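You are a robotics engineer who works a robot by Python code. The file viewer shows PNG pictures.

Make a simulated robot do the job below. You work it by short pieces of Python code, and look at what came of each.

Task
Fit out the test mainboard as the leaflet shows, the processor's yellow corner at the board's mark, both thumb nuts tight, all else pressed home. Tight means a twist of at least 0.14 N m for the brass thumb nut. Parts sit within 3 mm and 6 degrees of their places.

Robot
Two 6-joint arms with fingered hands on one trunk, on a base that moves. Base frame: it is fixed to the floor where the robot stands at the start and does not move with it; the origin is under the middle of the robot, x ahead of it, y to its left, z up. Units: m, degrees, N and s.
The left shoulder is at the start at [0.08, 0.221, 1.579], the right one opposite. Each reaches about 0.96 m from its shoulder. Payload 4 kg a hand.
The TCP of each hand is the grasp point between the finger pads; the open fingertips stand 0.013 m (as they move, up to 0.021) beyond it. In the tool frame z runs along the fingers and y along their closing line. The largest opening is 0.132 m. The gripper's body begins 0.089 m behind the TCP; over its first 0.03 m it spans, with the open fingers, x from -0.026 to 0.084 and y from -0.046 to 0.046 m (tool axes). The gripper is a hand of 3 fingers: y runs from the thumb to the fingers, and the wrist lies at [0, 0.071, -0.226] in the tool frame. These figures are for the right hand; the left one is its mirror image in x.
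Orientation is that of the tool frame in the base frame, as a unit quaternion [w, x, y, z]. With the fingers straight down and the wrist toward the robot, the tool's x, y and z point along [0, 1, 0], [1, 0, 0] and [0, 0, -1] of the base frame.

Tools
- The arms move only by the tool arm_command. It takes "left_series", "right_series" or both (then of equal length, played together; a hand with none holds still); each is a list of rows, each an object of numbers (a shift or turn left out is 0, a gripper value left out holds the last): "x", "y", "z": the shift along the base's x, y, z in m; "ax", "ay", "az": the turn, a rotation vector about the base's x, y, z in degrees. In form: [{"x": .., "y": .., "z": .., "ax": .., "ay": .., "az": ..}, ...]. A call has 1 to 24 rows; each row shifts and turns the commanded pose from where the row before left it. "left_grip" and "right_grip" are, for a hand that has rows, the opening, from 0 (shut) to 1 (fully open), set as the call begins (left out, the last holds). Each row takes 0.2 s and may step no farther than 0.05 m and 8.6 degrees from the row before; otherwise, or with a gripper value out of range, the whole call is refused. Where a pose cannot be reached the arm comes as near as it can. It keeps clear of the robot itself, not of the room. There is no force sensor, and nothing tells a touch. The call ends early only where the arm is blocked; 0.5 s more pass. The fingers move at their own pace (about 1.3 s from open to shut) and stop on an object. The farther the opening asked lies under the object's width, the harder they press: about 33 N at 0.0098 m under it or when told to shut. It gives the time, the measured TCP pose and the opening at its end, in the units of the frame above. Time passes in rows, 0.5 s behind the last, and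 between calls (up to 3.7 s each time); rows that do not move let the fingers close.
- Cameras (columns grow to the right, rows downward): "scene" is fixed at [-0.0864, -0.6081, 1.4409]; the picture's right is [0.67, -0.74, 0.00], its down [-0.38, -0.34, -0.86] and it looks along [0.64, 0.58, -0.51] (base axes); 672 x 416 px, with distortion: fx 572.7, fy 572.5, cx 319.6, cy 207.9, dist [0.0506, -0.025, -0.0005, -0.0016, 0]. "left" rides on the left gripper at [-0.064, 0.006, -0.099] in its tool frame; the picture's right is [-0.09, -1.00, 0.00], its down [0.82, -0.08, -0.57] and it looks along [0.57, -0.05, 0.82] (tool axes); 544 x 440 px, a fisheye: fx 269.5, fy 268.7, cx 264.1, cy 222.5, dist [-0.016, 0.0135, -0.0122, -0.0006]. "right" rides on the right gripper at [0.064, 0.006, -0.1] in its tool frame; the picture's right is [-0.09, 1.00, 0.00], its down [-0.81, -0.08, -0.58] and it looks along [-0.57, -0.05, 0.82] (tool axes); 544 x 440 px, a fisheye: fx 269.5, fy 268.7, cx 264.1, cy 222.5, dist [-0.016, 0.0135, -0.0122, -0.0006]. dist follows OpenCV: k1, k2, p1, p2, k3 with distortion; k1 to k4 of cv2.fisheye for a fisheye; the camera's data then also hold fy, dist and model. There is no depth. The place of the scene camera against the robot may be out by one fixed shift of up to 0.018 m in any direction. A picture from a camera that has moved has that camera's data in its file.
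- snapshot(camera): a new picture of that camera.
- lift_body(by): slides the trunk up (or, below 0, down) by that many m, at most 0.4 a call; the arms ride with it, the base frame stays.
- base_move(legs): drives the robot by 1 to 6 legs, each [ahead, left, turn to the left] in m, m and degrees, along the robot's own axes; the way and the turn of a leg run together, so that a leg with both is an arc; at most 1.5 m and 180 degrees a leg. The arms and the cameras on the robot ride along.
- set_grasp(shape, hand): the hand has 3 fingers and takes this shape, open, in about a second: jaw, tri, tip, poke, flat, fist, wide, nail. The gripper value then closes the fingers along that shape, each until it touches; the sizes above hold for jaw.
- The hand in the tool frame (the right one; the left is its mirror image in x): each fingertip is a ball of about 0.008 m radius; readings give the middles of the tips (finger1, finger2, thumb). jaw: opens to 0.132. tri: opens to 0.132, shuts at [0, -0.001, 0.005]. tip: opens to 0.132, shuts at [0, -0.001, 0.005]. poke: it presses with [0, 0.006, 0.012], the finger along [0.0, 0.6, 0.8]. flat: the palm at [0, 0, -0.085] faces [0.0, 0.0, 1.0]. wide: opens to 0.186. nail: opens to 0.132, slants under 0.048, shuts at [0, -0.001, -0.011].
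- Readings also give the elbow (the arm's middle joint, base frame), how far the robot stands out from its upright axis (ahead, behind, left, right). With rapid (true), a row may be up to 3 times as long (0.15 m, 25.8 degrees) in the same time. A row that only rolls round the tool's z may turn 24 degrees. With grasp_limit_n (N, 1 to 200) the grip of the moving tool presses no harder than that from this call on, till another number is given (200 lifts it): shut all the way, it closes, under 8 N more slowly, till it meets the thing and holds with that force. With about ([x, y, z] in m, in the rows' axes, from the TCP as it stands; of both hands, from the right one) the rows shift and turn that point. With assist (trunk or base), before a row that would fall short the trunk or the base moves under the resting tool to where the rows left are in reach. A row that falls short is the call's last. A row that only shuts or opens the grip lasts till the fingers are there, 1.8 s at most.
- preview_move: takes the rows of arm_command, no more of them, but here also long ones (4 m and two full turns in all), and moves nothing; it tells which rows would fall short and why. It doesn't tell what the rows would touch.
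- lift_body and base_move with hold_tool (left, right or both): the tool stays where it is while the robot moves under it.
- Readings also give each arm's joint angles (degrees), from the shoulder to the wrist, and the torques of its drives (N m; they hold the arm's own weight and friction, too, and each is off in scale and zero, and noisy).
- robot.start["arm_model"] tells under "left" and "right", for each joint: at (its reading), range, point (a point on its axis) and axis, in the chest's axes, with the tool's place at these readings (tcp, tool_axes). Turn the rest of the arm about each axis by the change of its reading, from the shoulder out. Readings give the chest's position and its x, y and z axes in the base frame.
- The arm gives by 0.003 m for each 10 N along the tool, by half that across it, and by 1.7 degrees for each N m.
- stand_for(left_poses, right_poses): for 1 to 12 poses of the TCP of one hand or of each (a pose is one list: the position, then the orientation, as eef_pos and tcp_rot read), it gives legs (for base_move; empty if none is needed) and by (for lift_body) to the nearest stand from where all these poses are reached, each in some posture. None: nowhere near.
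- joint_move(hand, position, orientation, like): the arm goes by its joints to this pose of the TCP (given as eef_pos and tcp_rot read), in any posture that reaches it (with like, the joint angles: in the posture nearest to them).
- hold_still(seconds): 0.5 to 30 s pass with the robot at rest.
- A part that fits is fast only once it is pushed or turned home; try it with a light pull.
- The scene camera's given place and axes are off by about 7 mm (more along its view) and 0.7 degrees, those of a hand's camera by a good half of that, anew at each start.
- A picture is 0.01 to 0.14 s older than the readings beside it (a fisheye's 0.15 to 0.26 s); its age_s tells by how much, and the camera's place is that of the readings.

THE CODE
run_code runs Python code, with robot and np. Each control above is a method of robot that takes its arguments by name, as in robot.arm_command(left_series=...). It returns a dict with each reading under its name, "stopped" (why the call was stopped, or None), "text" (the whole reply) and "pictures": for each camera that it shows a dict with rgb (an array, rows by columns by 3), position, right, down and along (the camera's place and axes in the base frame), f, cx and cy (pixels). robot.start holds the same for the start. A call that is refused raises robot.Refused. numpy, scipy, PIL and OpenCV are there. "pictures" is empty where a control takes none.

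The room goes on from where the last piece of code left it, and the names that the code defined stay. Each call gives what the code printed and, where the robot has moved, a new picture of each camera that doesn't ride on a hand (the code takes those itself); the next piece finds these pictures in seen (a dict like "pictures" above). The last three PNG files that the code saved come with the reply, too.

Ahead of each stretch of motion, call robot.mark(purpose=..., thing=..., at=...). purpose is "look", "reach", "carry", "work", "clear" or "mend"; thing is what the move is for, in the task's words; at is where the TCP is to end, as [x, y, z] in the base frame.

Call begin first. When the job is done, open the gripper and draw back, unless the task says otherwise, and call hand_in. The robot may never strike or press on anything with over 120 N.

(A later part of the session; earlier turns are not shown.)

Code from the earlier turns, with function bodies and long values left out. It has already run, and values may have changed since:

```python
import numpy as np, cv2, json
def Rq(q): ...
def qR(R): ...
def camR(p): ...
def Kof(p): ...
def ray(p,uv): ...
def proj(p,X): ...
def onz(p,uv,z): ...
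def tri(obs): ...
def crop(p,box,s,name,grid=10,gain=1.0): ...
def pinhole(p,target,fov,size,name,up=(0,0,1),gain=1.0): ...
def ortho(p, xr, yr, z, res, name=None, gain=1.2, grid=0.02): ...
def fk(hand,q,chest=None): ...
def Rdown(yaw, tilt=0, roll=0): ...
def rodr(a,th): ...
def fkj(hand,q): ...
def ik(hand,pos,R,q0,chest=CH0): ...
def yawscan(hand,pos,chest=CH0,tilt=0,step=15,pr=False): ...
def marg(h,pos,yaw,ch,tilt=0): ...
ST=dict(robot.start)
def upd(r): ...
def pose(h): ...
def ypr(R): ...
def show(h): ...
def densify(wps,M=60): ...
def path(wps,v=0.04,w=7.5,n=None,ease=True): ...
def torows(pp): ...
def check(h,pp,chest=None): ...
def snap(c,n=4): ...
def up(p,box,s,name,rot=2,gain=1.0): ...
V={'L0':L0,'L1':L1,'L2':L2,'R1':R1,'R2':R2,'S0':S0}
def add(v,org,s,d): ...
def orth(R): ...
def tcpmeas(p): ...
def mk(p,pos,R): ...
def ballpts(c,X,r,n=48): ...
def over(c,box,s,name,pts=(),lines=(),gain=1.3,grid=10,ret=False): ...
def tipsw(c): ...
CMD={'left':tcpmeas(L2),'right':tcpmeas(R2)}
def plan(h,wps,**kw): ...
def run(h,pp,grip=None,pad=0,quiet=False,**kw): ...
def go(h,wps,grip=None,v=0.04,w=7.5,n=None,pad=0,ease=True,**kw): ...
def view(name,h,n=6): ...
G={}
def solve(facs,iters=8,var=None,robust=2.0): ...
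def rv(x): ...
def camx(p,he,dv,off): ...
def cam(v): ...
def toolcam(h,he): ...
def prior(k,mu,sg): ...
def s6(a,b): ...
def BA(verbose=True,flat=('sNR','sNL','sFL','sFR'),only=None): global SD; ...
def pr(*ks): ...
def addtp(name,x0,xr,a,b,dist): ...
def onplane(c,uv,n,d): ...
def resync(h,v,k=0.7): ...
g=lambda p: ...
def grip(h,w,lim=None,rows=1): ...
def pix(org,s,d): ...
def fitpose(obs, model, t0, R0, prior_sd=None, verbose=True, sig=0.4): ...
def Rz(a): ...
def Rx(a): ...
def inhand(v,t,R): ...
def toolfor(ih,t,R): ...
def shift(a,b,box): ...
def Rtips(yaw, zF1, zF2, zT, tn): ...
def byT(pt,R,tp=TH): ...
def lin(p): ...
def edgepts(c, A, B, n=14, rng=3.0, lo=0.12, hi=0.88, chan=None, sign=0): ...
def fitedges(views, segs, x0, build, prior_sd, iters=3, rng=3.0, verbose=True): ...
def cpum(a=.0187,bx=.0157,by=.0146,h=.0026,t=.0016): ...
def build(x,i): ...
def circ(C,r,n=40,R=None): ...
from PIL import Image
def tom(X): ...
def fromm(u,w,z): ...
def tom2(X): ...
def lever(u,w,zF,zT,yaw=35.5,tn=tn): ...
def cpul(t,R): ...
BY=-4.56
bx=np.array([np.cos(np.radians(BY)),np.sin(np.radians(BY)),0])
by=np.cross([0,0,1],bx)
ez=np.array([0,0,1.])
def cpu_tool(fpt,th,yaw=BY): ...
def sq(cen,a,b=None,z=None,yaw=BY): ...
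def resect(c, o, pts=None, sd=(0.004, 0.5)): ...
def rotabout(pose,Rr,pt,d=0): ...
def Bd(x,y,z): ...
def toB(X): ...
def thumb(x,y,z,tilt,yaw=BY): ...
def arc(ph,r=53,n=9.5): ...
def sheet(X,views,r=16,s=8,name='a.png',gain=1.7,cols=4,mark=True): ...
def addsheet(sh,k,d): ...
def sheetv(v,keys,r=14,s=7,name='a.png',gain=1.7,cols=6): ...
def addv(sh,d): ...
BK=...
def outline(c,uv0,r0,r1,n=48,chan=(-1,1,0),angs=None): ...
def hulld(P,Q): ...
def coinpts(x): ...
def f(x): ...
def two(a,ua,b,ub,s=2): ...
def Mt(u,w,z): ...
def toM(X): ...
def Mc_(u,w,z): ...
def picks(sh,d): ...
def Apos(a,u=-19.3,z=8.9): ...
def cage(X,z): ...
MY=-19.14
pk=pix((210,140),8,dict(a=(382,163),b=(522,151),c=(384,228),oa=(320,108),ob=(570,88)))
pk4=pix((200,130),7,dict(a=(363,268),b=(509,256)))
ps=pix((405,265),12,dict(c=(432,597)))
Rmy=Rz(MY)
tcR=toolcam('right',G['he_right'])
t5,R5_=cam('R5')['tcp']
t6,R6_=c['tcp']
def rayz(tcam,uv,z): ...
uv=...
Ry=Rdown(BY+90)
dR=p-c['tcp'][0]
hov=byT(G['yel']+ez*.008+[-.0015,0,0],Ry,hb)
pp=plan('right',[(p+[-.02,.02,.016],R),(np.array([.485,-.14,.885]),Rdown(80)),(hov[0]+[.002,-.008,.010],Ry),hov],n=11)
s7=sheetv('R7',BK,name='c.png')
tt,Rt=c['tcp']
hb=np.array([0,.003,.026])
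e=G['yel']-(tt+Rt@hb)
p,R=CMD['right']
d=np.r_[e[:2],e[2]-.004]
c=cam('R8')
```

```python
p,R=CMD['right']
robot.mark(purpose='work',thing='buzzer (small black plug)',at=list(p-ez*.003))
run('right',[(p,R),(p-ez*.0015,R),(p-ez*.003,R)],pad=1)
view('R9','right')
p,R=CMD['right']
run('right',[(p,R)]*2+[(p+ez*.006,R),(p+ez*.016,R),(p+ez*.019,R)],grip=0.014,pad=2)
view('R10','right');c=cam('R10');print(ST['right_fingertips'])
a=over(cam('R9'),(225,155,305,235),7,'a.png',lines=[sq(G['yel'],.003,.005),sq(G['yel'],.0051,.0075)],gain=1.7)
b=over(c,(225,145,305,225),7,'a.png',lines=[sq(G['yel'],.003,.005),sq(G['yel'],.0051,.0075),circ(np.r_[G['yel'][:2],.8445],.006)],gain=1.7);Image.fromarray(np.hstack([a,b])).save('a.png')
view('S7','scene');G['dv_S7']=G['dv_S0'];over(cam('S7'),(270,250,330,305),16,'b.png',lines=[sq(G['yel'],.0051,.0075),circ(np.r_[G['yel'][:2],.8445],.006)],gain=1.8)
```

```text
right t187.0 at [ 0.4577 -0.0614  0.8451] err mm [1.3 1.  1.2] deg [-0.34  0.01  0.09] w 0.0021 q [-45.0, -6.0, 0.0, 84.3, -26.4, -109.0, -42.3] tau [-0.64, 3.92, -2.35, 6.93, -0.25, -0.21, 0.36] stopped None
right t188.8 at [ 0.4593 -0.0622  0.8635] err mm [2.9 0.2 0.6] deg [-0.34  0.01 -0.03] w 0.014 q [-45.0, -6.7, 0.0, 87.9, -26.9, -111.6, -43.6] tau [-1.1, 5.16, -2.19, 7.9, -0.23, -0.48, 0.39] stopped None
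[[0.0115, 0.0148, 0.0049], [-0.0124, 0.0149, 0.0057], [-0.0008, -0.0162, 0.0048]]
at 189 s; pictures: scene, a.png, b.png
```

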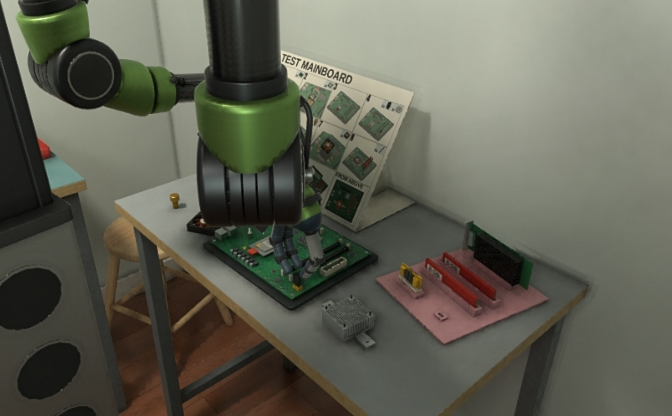

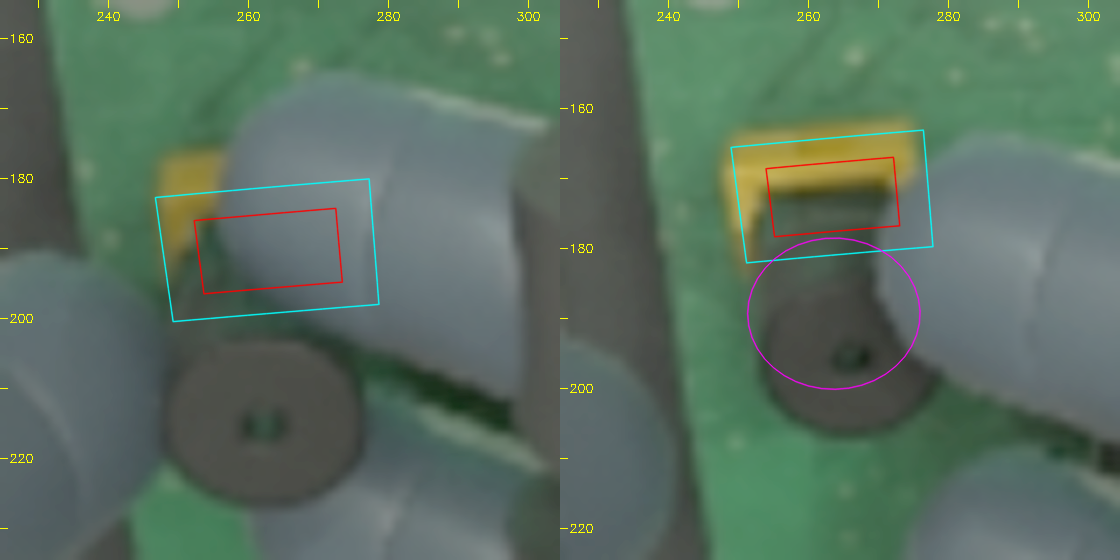

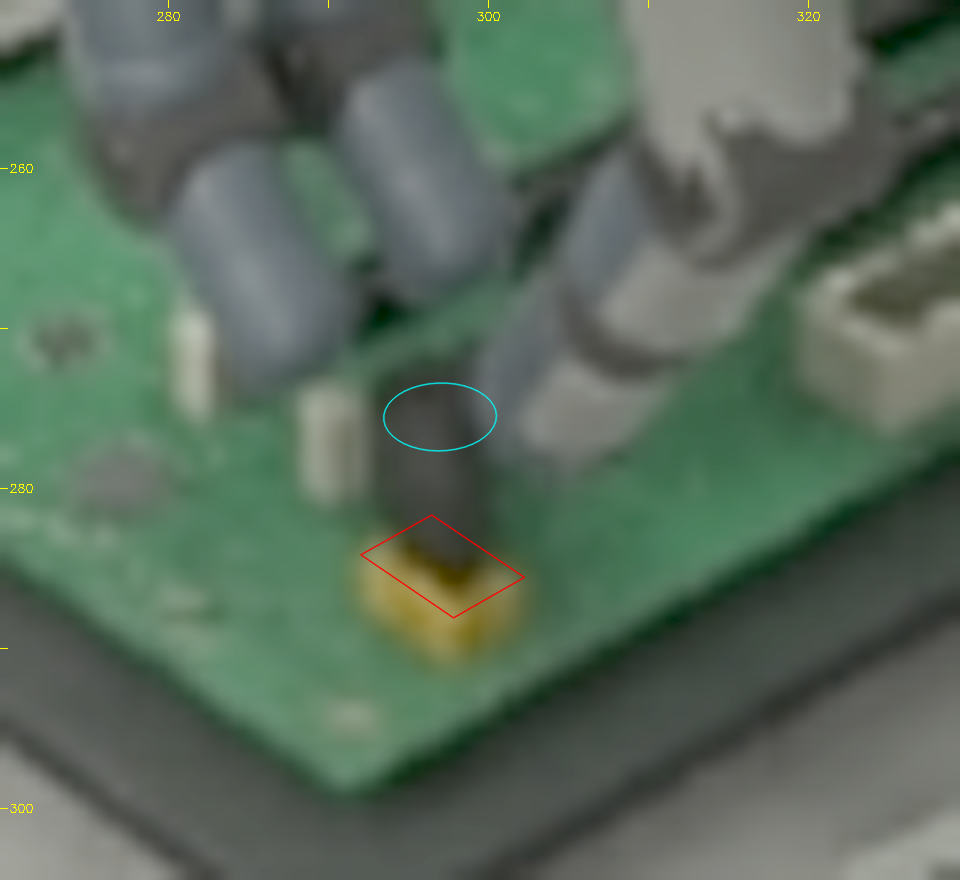

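```python
s10=sheetv('R10',['sNR','cA','cB','cF','sFR','r1f','r2f','studL','hsL','sNL','cC','bNL'],name='c.png')
crop(V['R10'],(235,150,295,215),14,'a.png',gain=2.2)
crop(V['S7'],(283,262,313,295),28,'b.png',gain=2.4)
```

```text
at 189 s; pictures: c.png, a.png, b.png
```

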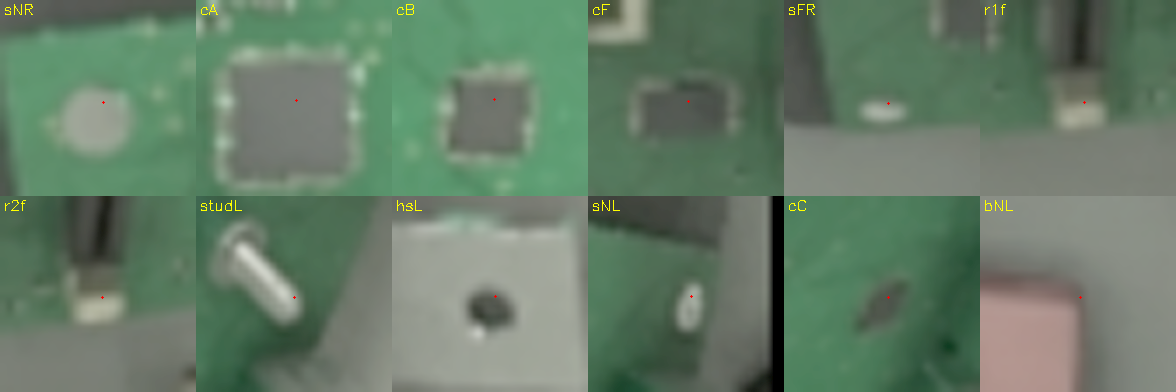

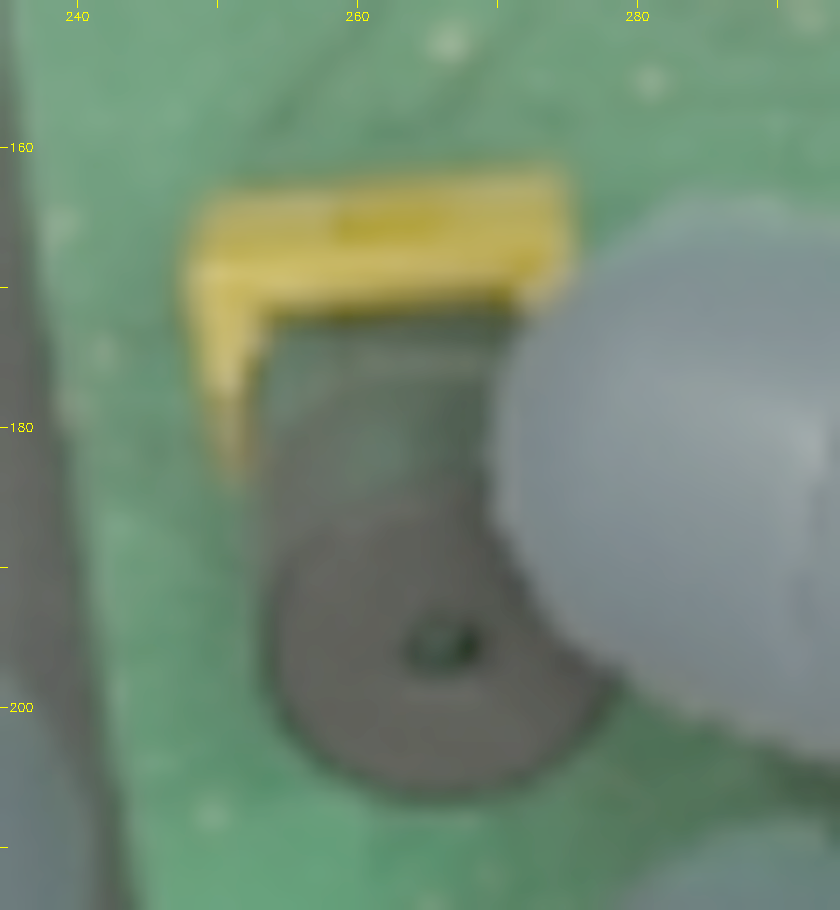

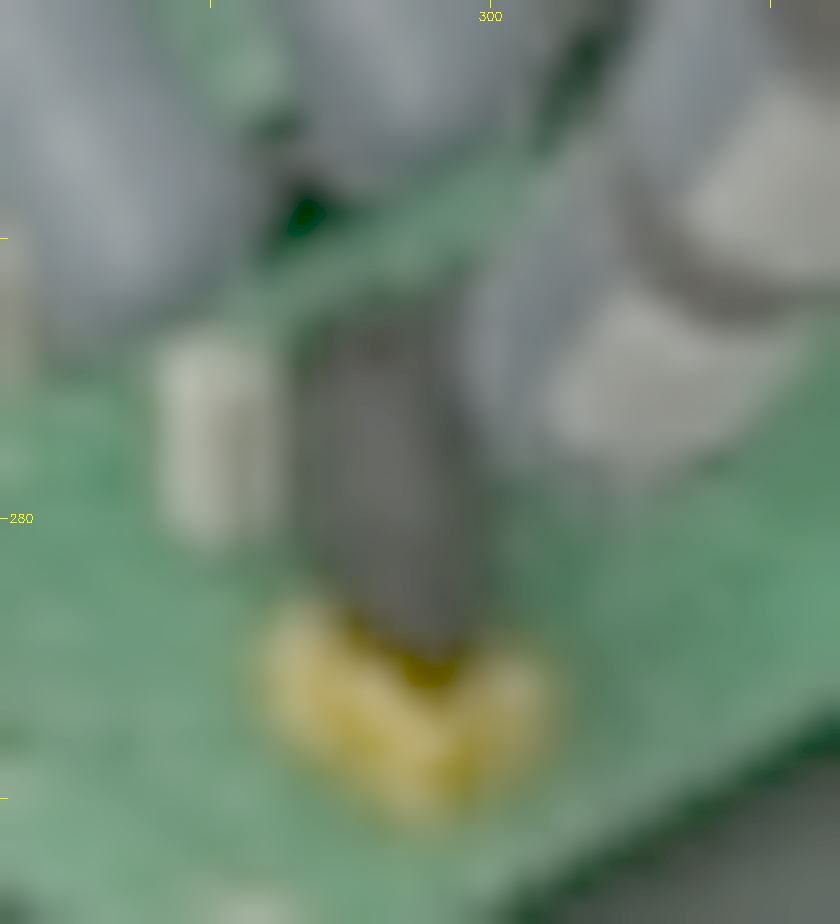

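```python
addv(s10,dict(sNR=(96,121),cA=(288,119),cB=(489,114),cF=(684,111),sFR=(882,111),r1f=(1081,116),r2f=(99,311),studL=(286,313),hsL=(490,310),sNL=(689,308),cC=(881,308),bNL=(1078,292)))
BA(only=['R10']);G['dv_S7']=G['dv_S0'];c=cam('R10')
X=tri([(c,pix((235,150),14,dict(a=(441,646)))['a']),(cam('S7'),pix((283,262),28,dict(a=(380,348)))['a'])]);print(X,toB(X[0])-toB(G['yel']))
for k,v in pix((235,150),14,dict(oNR=(188,262),oNL=(575,245),wNR=(268,322),wNL=(520,305))).items(): print(k,toB(onz(c,v,G['yel'][2]))[0]-toB(G['yel'])[0])
print('cmd-true',(CMD['right'][0]-c['tcp'][0])*1e3)
```

```text
he_left [-0.28 -0.89  1.27] [ 0.43 -0.11 -0.07] sd [0.33 0.3  0.6 ] [0.06 0.07 0.08]
he_right [-0.58  2.51  1.44] [-0.52 -0.06  0.18] sd [0.36 0.35 0.61] [0.09 0.12 0.09]
off_right [-0.04  0.39 -0.63] [0.01 0.03 0.  ] sd [0.57 0.62 0.51] [0.08 0.09 0.09]
odo [-0.2   0.45  0.02] [ 0.   -0.    0.01] sd [0.54 0.54 0.1 ] [0.01 0.01 0.07]
R10 [-0.9  0.5 -0.3] [0.01 0.05 0.03] rms 0.65 [('bNL', 2.0)]
(array([ 0.4578661 , -0.05688502,  0.84730632]), [0.4, 0.4]) [[-0.1  1.8 22.7]]
oNR [-5.1 -7.5  0. ]
oNL [-4.4  7.6  0. ]
wNR [-2.2 -4.7  0. ]
wNL [-2.   5.2  0. ]
cmd-true [-1.75714356 -0.72193874  0.8910704 ]
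at 189 s; pictures: none, as the robot has not moved
```

```python
ims=[]
for v,rv_,yaw in(('S4','R6',MY),('S5','R7',BY)):
    cc=cam(v);tt,Rt=cam(rv_)['tcp'];T=tt+Rt@[.0003,.003,.0007];u=proj(cc,T-ez*.012)[0].round().astype(int)
    box=(u[0]-12,u[1]-14,u[0]+12,u[1]+14)
    ims.append(over(cc,box,20,'a.png',lines=[circ(T,.006),sq(T-ez*.022,.0024,.0044,yaw=yaw),sq(T-ez*.026,.0024,.0044,yaw=yaw)],gain=2.2,grid=0))
Image.fromarray(np.hstack(ims)).save('a.png')
a=over(cam('R6'),(240,175,285,225),12,'b.png',gain=2.4);b=over(cam('R7'),(240,175,285,225),12,'b.png',gain=2.4);Image.fromarray(np.hstack([a,b])).save('b.png')
a=over(cam('R4'),(240,155,285,205),12,'c.png',gain=2.4);b=over(cam('R3'),(228,78,273,128),12,'c.png',gain=2.4);Image.fromarray(np.hstack([a,b])).save('c.png')
```

```text
at 189 s; pictures: a.png, b.png, c.png
```

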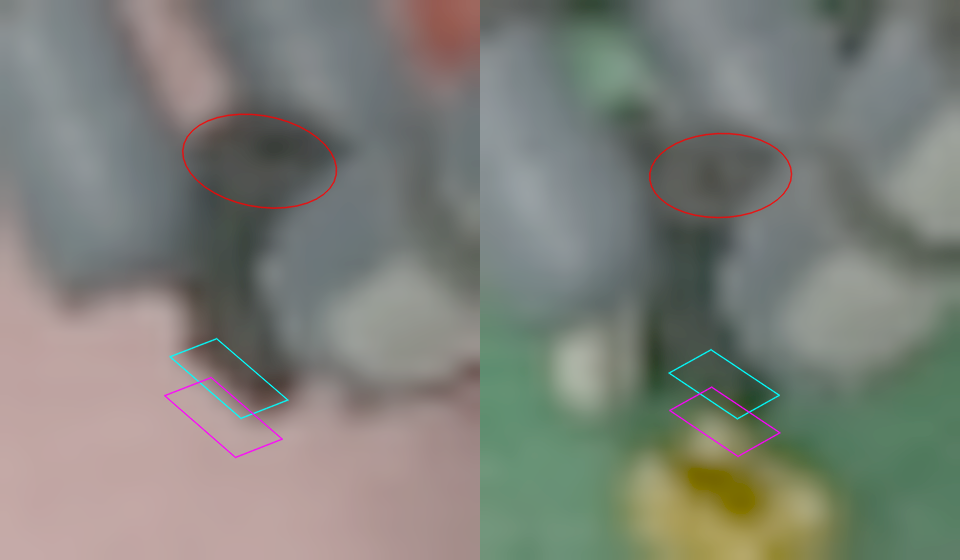

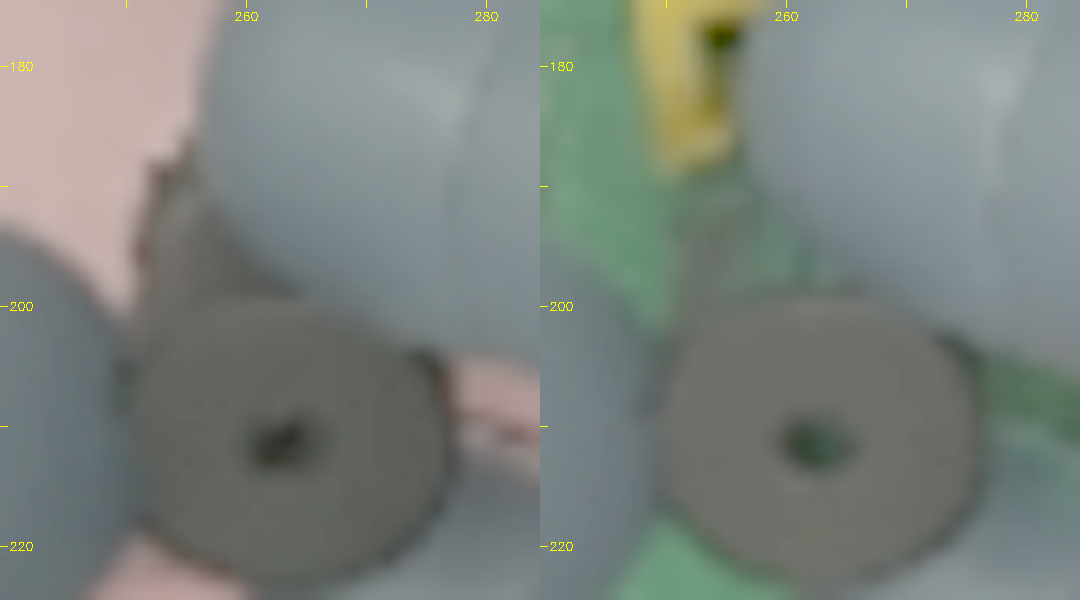

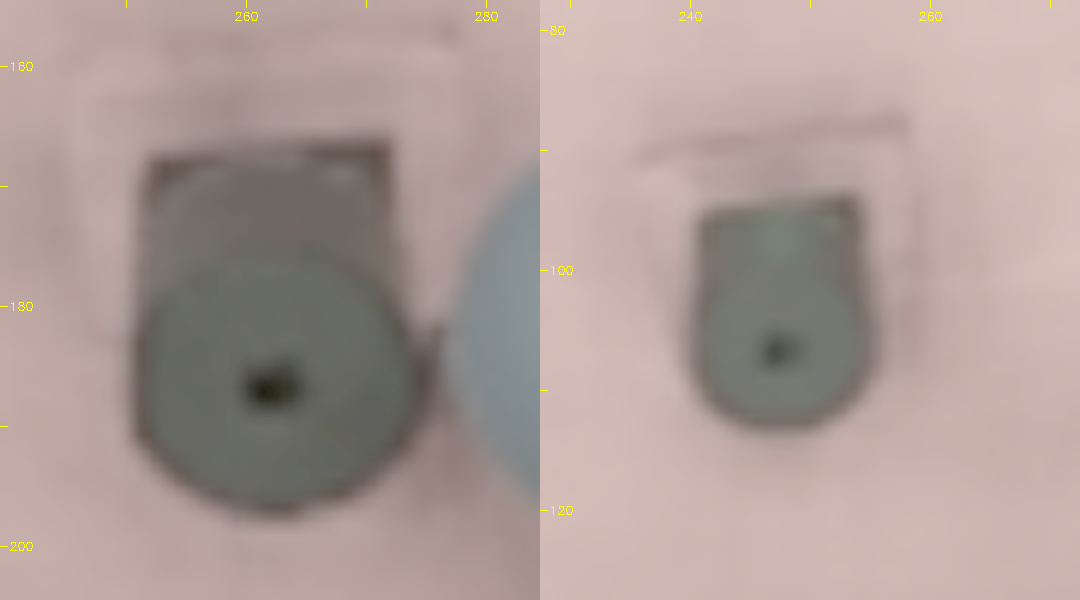

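```python
def gray(v): return V[v]['rgb'].astype(float)
cc=cam('S4');tt,Rt=cam('R6')['tcp'];T=tt+Rt@[.0003,.003,.0004]
A=gray('S4')[284:306,436:452,0];B=gray('S5')[284:306,436:452,0];k=np.median(A[-3:]/B[-3:])
np.set_printoptions(linewidth=200)
print(np.arange(436,452));print(np.c_[np.arange(284,306),(A/B/k*10).round().astype(int)])
print('top',proj(cc,T),[ (L_,proj(cc,sq(T-ez*L_,.0024,.0045,yaw=MY)[2]).round(1),proj(cc,sq(T-ez*L_,.0024,.0045,yaw=MY)[3]).round(1)) for L_ in(.020,.023,.026)])
print('pocket',proj(cc,np.r_[G['buz'][:2],.811]),proj(cc,G['buz']))
A=gray('S3')[300:322,434:450,0];B=gray('S5')[300:322,434:450,0];k=np.median(A[-3:]/B[-3:])
print(np.arange(434,450));print(np.c_[np.arange(300,322),(A/B/k*10).round().astype(int)])
```

```text
[436 437 438 439 440 441 442 443 444 445 446 447 448 449 450 451]
[[284   6   5   5   7  10  10   8   5   4   5   7   8   6   5   5   4]
 [285   6   5   5   5   9  10   9   5   3   4   5   8   8   6   4   4]
 [286   6   6   5   5   7   9   7   4   2   2   3   4   6   6   5   4]
 [287   6   6   5   5   5   6   4   2   2   2   2   2   3   4   5   4]
 [288   7   6   5   5   4   3   2   2   2   1   1   1   2   3   4   5]
 [289   7   6   5   4   4   3   2   2   2   2   2   2   2   3   4   5]
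 [290   6   6   5   4   3   2   2   2   2   2   2   3   4   4   4   4]
 [291   6   6   5   4   3   2   1   2   2   2   3   4   4   4   4   4]
 [292   5   5   5   4   3   2   2   2   1   2   4   4   4   4   4   4]
 [293   4   4   4   3   3   2   2   1   1   3   5   4   4   4   4   4]
 [294   4   4   3   3   3   2   2   1   2   5   5   4   4   4   4   6]
 [295   4   5   5   6   5   2   2   2   2   4   4   4   5   6   7   8]
 [296   7   9   9  10   9   4   2   2   2   3   4   4   6   8   8   8]
 [297  10  11  10  10  10   5   2   2   2   2   4   4   6   8   9   8]
 [298  10  10  10  10  10   5   2   2   2   2   3   4   5   7   8   8]
 [299  10  10  10  10  10   8   5   3   2   2   2   4   4   5   7   7]
 [300  10  10  10  10  10  10   8   5   3   2   3   6   7   5   5   5]
 [301  10  10  10  10  10  10  10   8   5   5   6   8   8   6   6   7]
 [302  10  10  10  10  10  10  10  10   9   9  10  10   9   9   9   9]
 [303  10  10  10  10  10  10  10  10  10  10  10  10   9   9  10   9]
 [304  10  10  10  10  10  10  10  10  10  10  10  10  10  10   9   9]
 [305  10  10  10  10  10  10  10  10  10  10  10   9   9   9   9   9]]
top [[444.49772659 288.39443207]] [(0.02, array([[443.8, 300.3]]), array([[440.1, 297.2]])), (0.023, array([[443.5, 301.8]]), array([[439.9, 298.6]])), (0.026, array([[443.3, 303.3]]), array([[439.7, 300.1]]))]
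pocket [[440.14481092 314.58338342]] [[441.47844978 305.06244803]]
[434 435 436 437 438 439 440 441 442 443 444 445 446 447 448 449]
[[300  10  10  10  10   9   9   9   9   9   9   9   9   9   9   8   6]
 [301  10  10  10  10  10   9   9   9   9   9   8   9   9   8   6   5]
 [302  10  10  10  10  10   9   9   8   8   8   8   8   8   8   6   4]
 [303  10  10  10  10   9   8   6   4   5   6   8   8   8   7   5   4]
 [304  10  10  10  10   7   4   2   2   2   3   3   6   8   7   5   4]
 [305  10  10  10  10   5   2   2   1   1   2   2   3   6   7   5   4]
 [306  10  10  10   9   5   2   2   2   1   2   2   2   5   6   5   4]
 [307  10  10  10   9   5   2   2   2   2   2   2   2   5   6   6   4]
 [308  10  10  10   8   4   2   2   2   2   2   2   3   6   6   6   6]
 [309  10  10  10   8   4   2   2   2   2   2   2   3   6   6   6   7]
 [310  10  10  10   7   3   2   2   2   2   2   2   3   6   6   7   7]
 [311  10  10   9   6   2   2   2   2   2   2   2   4   6   6   7   7]
 [312  10   9   7   4   2   2   2   2   2   2   2   4   6   6   7   7]
 [313  10   8   7   6   5   4   3   2   2   2   2   4   6   7   7   7]
 [314  10   9   7   7   7   6   3   3   2   1   2   4   6   6   7   7]
 [315  10  10   8   7   6   5   4   3   2   2   3   5   6   6   7   7]
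 [316  10  11  10   9   7   6   6   5   4   4   5   5   6   6   7   7]
 [317  10  11  11  10   8   7   7   6   6   6   6   6   7   8   8   8]
 [318  10  10  10  10  10   9   8   7   8   7   7   9  10  10   9   8]
 [319  10  10  10  10  10  10  10   9   9  10  10  11  10  10   9   9]
 [320  10  10  10  10  10   9  11  11  10  10  10  10  10  10  10   9]
 [321  10  10  10  10  10  10  10  10  10  10  10  10  10  10  10  10]]
at 189 s; pictures: none, as the robot has not moved
```

```python
p,R=CMD['right'];dR=p-c['tcp'][0]
BT=X[0]
robot.mark(purpose='work',thing='buzzer (small black plug)',at=list(np.r_[BT[:2],0.848]))
q=np.r_[(BT+dR-R@[0,.0015,0])[:2],p[2]+.003]
run('right',[(p,R),((p+q)/2+ez*.0015,R),(q,R)],grip=0,pad=1)
view('R11','right');c=cam('R11');tn_=np.array(ST['right_fingertips']);print(tn_,((np.array(tipsw(c))-BT)*1e3).round(1))
over(c,(215,155,325,265),8,'a.png',pts=[tipsw(c)],gain=1.7)
```

```text
right t190.0 at [ 0.4568 -0.0588  0.8654] err mm [ 0.8  0.3 -0.5] deg [-0.34  0.01  0.09] w 0.0 q [-45.5, -6.7, 0.0, 88.5, -26.8, -112.4, -43.5] tau [-1.2, 4.98, -2.12, 8.23, -0.27, -0.52, 0.32] stopped None
[[ 0.0122  0.0003  0.0032]
 [-0.012   0.0012  0.003 ]
 [ 0.0003  0.0008  0.0001]] [[-13.3  -0.8  15.2]
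 [ 10.9  -1.8  15.4]
 [ -1.4  -1.2  18.3]]
at 190 s; pictures: scene, a.png
```

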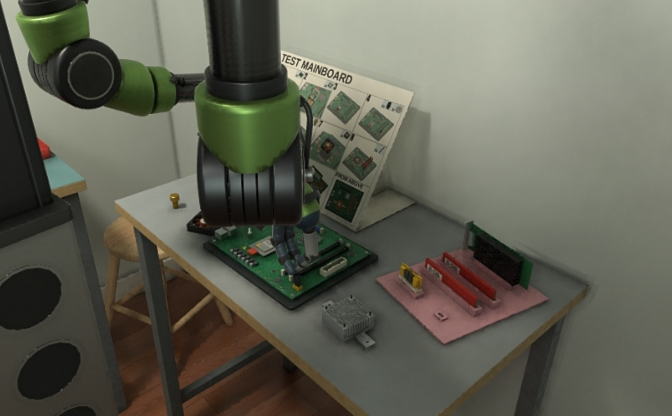

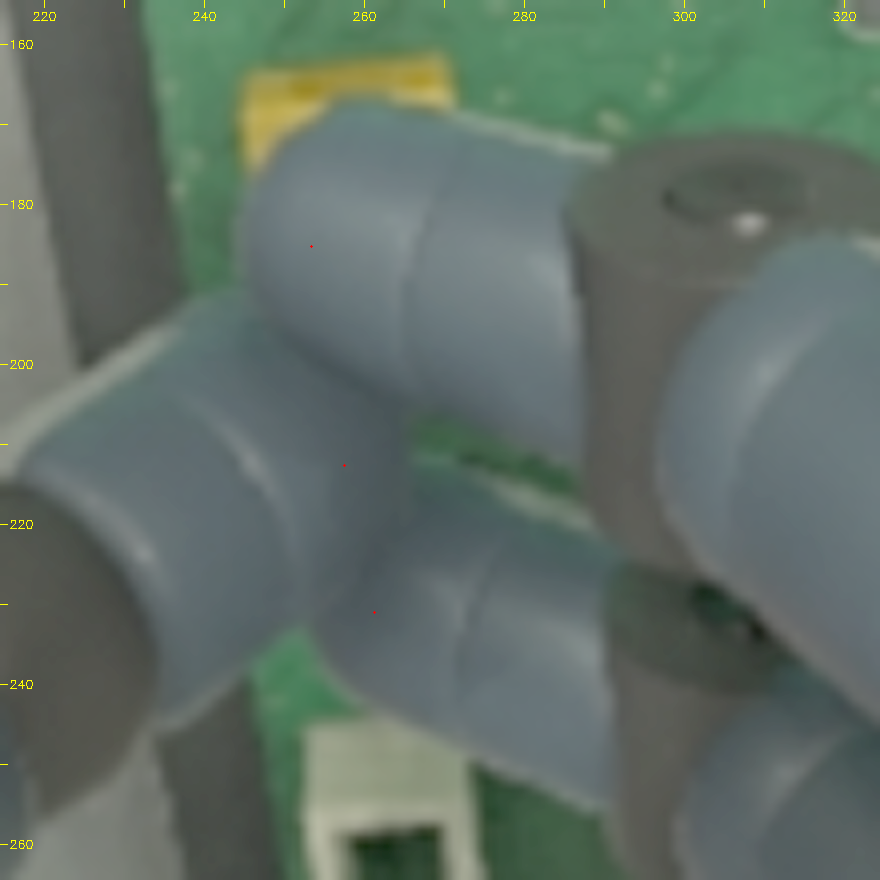

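```python
p,R=CMD['right'];p=p+[.0008,0,0]
run('right',[CMD['right']]+[(p-ez*z,R) for z in(.004,.0075,.0095,.011,.0125)],pad=2)
view('R12','right');c=cam('R12');print(ST['right_fingertips'],((np.array(tipsw(c))-BT)*1e3).round(1))
over(c,(215,155,325,265),8,'a.png',pts=[tipsw(c)],gain=1.7)
view('S8','scene');G['dv_S8']=G['dv_S0'];crop(V['S8'],(278,257,318,297),22,'b.png',gain=2.2)
```

```text
right t191.6 at [ 0.4575 -0.0588  0.8544] err mm [0.7 0.3 1. ] deg [-0.23  0.01 -0.03] w 0.0 q [-45.3, -6.1, 0.0, 86.1, -26.5, -110.6, -42.8] tau [-0.49, 4.16, -2.36, 6.11, -0.22, -0.23, 0.43] stopped None
[[0.0118, -0.0004, 0.0023], [-0.0121, -0.0013, 0.0024], [0.0006, 0.0028, -0.0004]] [[-11.7  -1.3   4.9]
 [ 12.   -4.1   4.8]
 [ -0.3   1.    7.6]]
at 192 s; pictures: scene, a.png, b.png
```

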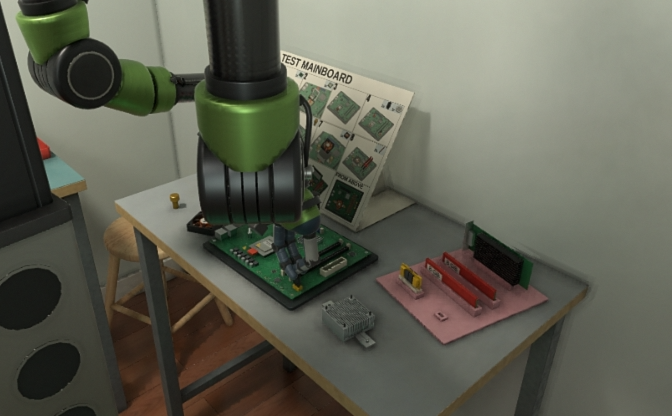

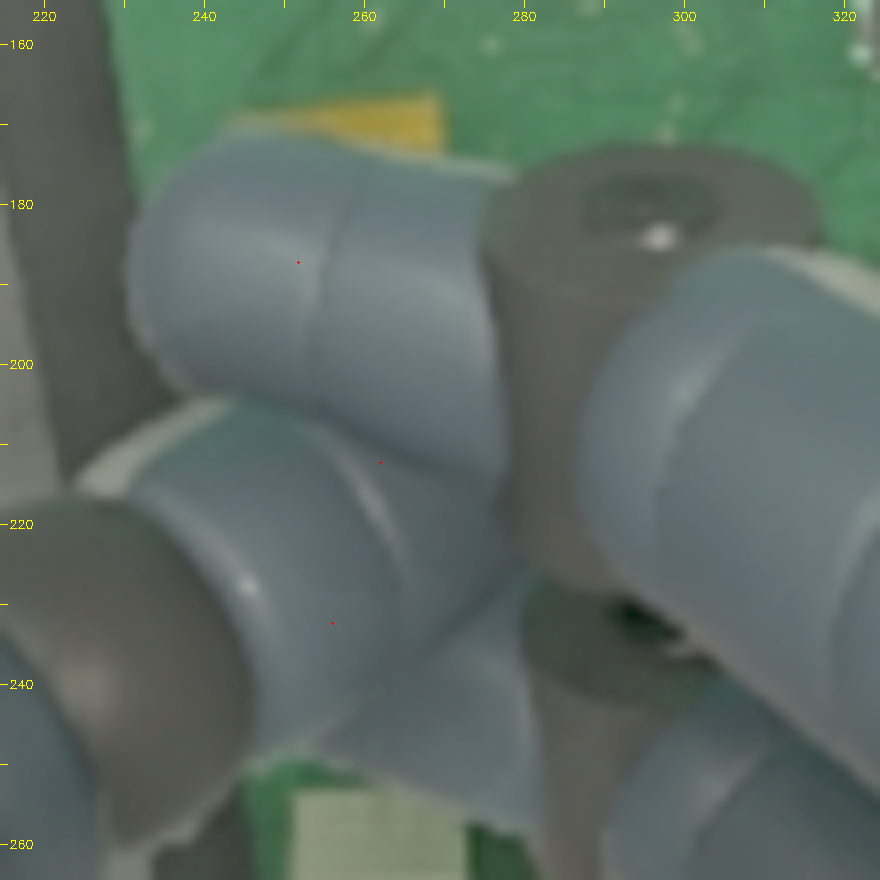

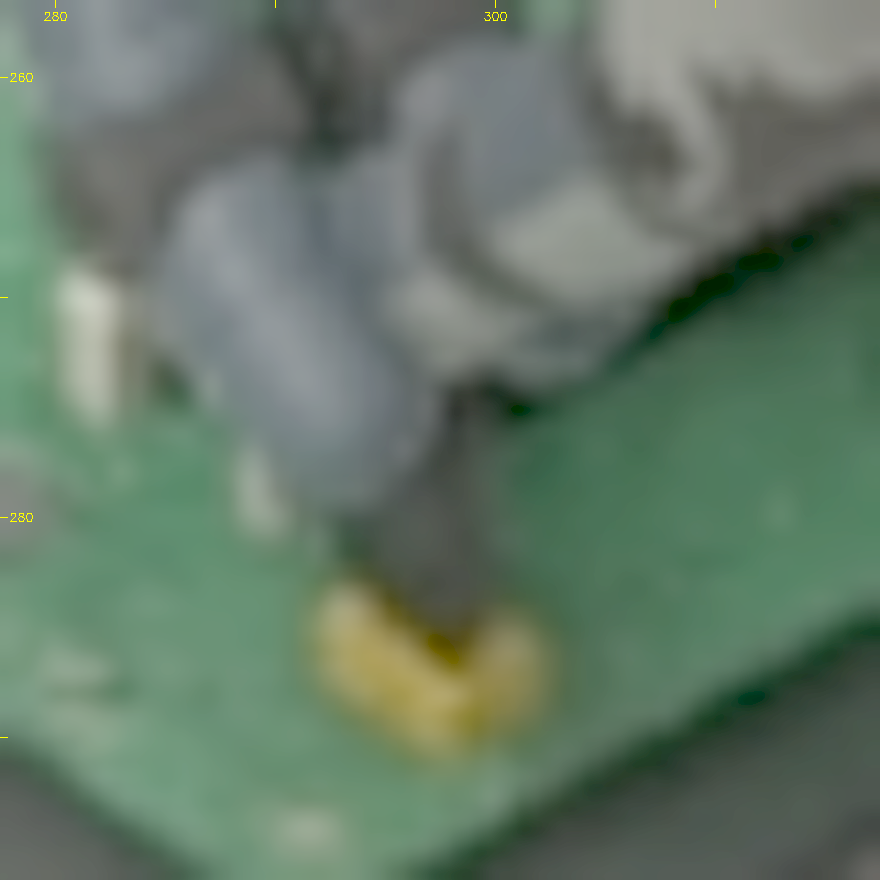

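```python
p,R=CMD['right']
run('right',[(p,R)]+[(p-ez*z+[0,-.0002*i,0],R) for i,z in enumerate((.0015,.003,.0045))],pad=2)
view('R13','right');c=cam('R13');print(ST['right_fingertips'],((np.array(tipsw(c))-BT)*1e3).round(1))
over(c,(215,155,325,265),8,'a.png',pts=[tipsw(c)],gain=1.7)
view('S9','scene');G['dv_S9']=G['dv_S0'];crop(V['S9'],(278,257,318,297),22,'b.png',gain=2.2)
```

```text
right t192.7 at [ 0.459  -0.058   0.8525] err mm [2.2 1.5 3.6] deg [-0.12 -0.11 -0.14] w 0.0 q [-45.3, -6.0, 0.0, 85.5, -26.3, -110.1, -42.4] tau [-1.18, 2.42, -1.96, 5.41, -0.18, -0.37, 0.39] stopped None
[[0.0123, -0.0018, 0.0021], [-0.0121, -0.0013, 0.0024], [-0.0001, 0.0041, -0.0015]] [[-11.3  -1.9   2.6]
 [ 13.   -3.3   2.4]
 [  1.5   3.    6.2]]
at 193 s; pictures: scene, a.png, b.png
```

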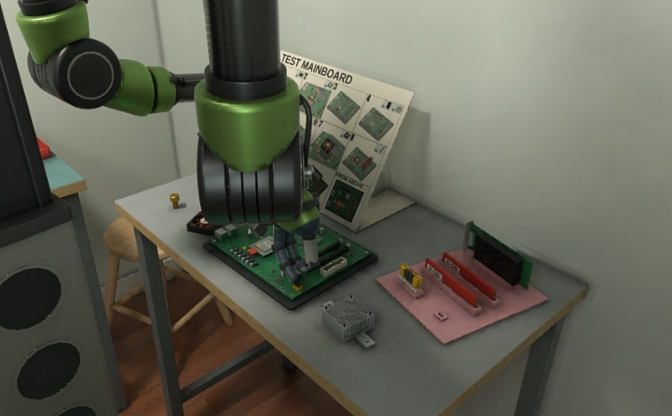

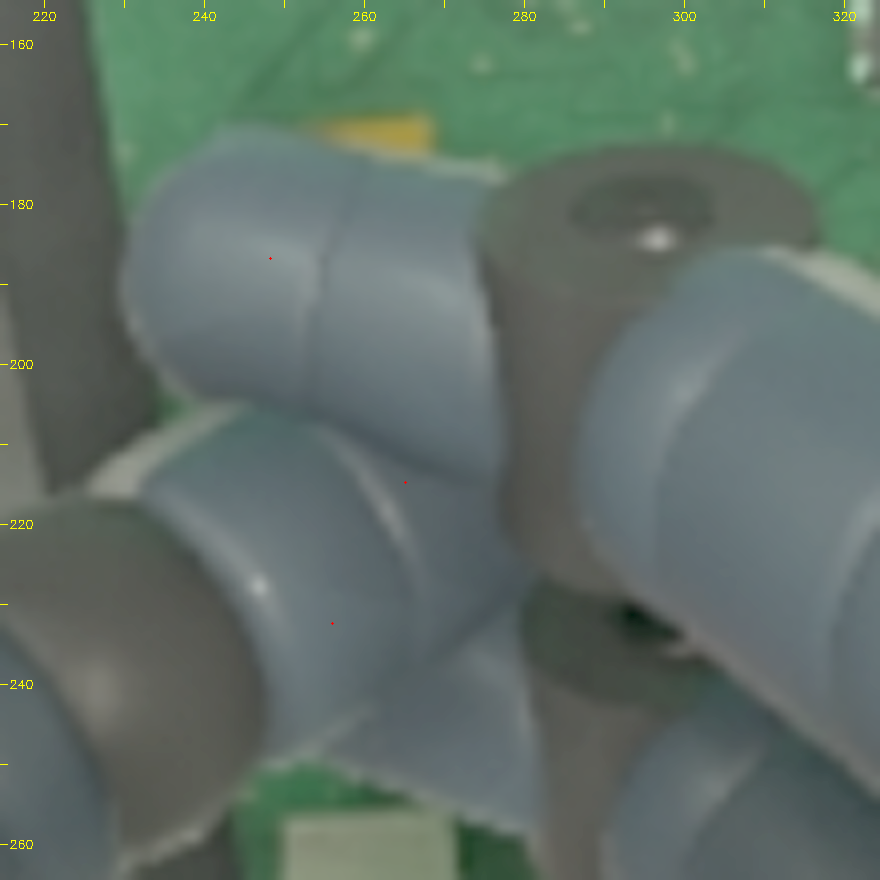

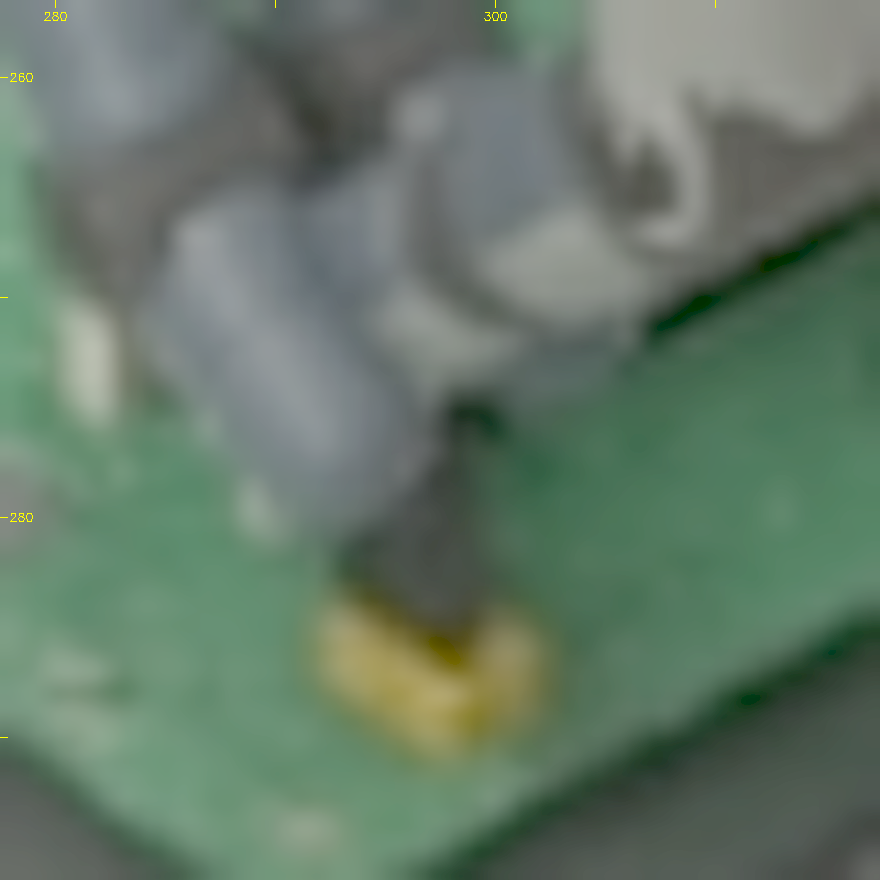

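```python
p,R=CMD['right'];p10=V['R10']['cmd'][0]
robot.mark(purpose='mend',thing='buzzer (small black plug)',at=list(p10))
run('right',[(p,R),(p+ez*.005,R),(p+ez*.011,R)])
p,R=CMD['right']
run('right',[(p,R),(p10,R)],grip=0.026,pad=3)
view('R14','right');c=cam('R14')
a=over(cam('R10'),(235,150,295,215),10,'a.png',gain=2.2);b=over(c,(235,150,295,215),10,'a.png',gain=2.2);Image.fromarray(np.hstack([a,b])).save('a.png')
view('S10','scene',12);G['dv_S10']=G['dv_S0'];crop(V['S10'],(283,262,313,295),28,'b.png',gain=2.4)
print(shift(V['R10'],V['R14'],(230,120,330,160)))
```

```text
right t193.6 at [ 0.4576 -0.0594  0.8603] err mm [0.8 0.1 0.4] deg [-0.34  0.01 -0.03] w 0.0 q [-45.4, -6.5, 0.0, 87.3, -26.7, -111.4, -43.1] tau [-0.6, 4.43, -2.64, 8.56, -0.37, -0.63, 0.31] stopped None
right t194.6 at [ 0.4568 -0.0634  0.8618] err mm [ 0.4 -1.  -1.1] deg [-0.34  0.01 -0.14] w 0.025 q [-45.1, -7.0, 0.0, 88.3, -26.9, -111.8, -43.7] tau [-1.33, 4.4, -1.76, 8.5, -0.23, -0.56, 0.43] stopped None
(array([1.9 , 1.53], dtype=float32), 0.975)
at 195 s; pictures: scene, a.png, b.png
```

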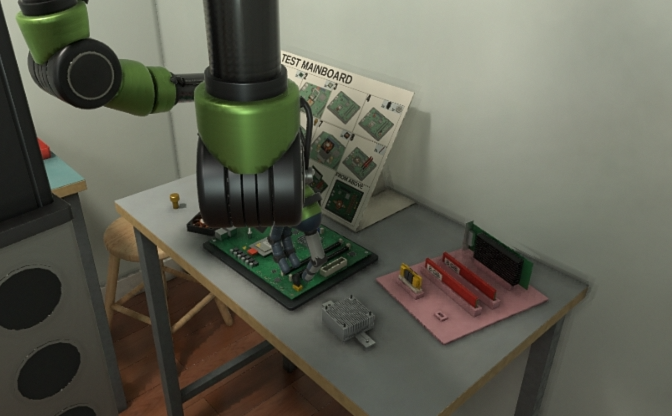

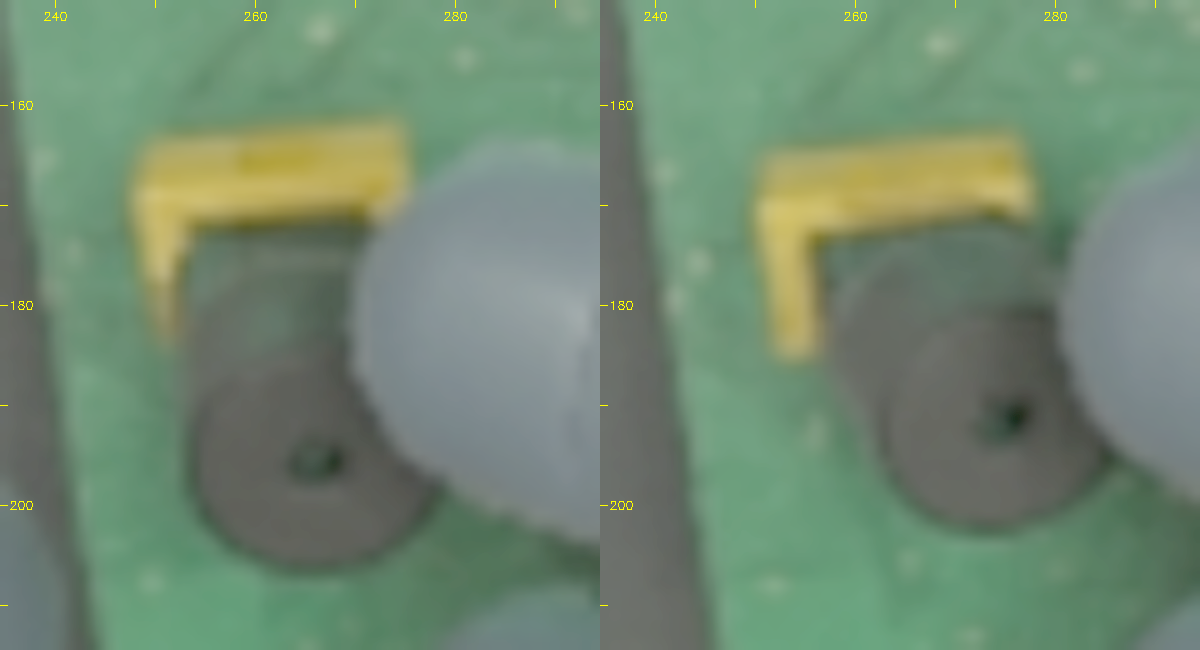

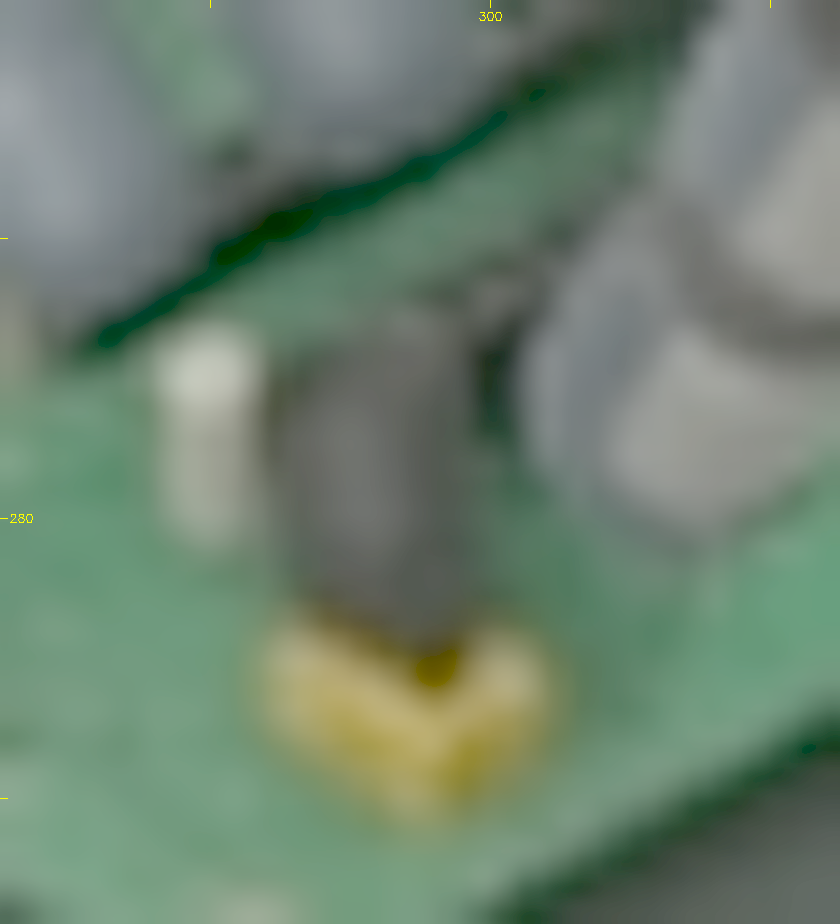

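```python
X=tri([(c,pix((235,150),10,dict(a=(1000-600,417)))['a']),(cam('S10'),pix((283,262),28,dict(a=(365,385)))['a'])]);print(X,toB(X[0])-toB(G['yel']))
p8=V['R8']['cmd'][0];R=CMD['right'][1]
g=p8-bx*.0008+by*.0012-ez*.0008
robot.mark(purpose='mend',thing='buzzer (small black plug)',at=list(g))
p,_=CMD['right']
run('right',[(p,R),(np.r_[g[:2],p[2]-.006]+by*.001,R),(g+by*.001+ez*.002,R),(g,R)])
run('right',[CMD['right']]*3,grip=0.002)
run('right',[CMD['right'],(g+ez*.002,R)],pad=2)
view('R15','right');c=cam('R15');print(ST['right_fingertips'])
over(c,(235,165,295,230),14,'a.png',lines=[sq(G['yel'],.0028,.0052),sq(G['yel'],.0051,.0075)],gain=2.2)
view('S11','scene',12);G['dv_S11']=G['dv_S0'];crop(V['S11'],(283,262,313,295),28,'b.png',gain=2.4)
```

```text
(array([ 0.45823409, -0.0543811 ,  0.84252619]), [0.3, 0.3]) [[ 0.1  4.3 17.9]]
right t195.7 at [ 0.4558 -0.0594  0.847 ] err mm [0.1 1.7 0.9] deg [-0.34  0.01 -0.03] w 0.025 q [-45.5, -6.0, 0.0, 84.4, -26.2, -109.3, -41.9] tau [-0.95, 4.99, -2.65, 8.19, -0.32, -0.58, 0.35] stopped None
right t197.5 at [ 0.4564 -0.0614  0.8452] err mm [ 0.7 -0.3 -0.9] deg [-0.34  0.01 -0.14] w 0.002 q [-45.5, -6.0, 0.0, 84.3, -26.2, -109.2, -41.8] tau [-1.69, 5.38, -2.17, 8.74, 0.07, -0.72, 0.24] stopped None
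right t198.7 at [ 0.4571 -0.0599  0.85  ] err mm [1.4 1.2 1.9] deg [-0.34  0.01 -0.14] w 0.0 q [-45.4, -6.2, 0.0, 85.0, -26.3, -109.6, -42.2] tau [-0.54, 4.98, -2.47, 7.92, -0.32, -0.52, 0.32] stopped None
[[0.0131, 0.001, 0.0025], [-0.0122, 0.002, 0.0019], [0.0, -0.0009, 0.0005]]
at 199 s; pictures: scene, a.png, b.png
```

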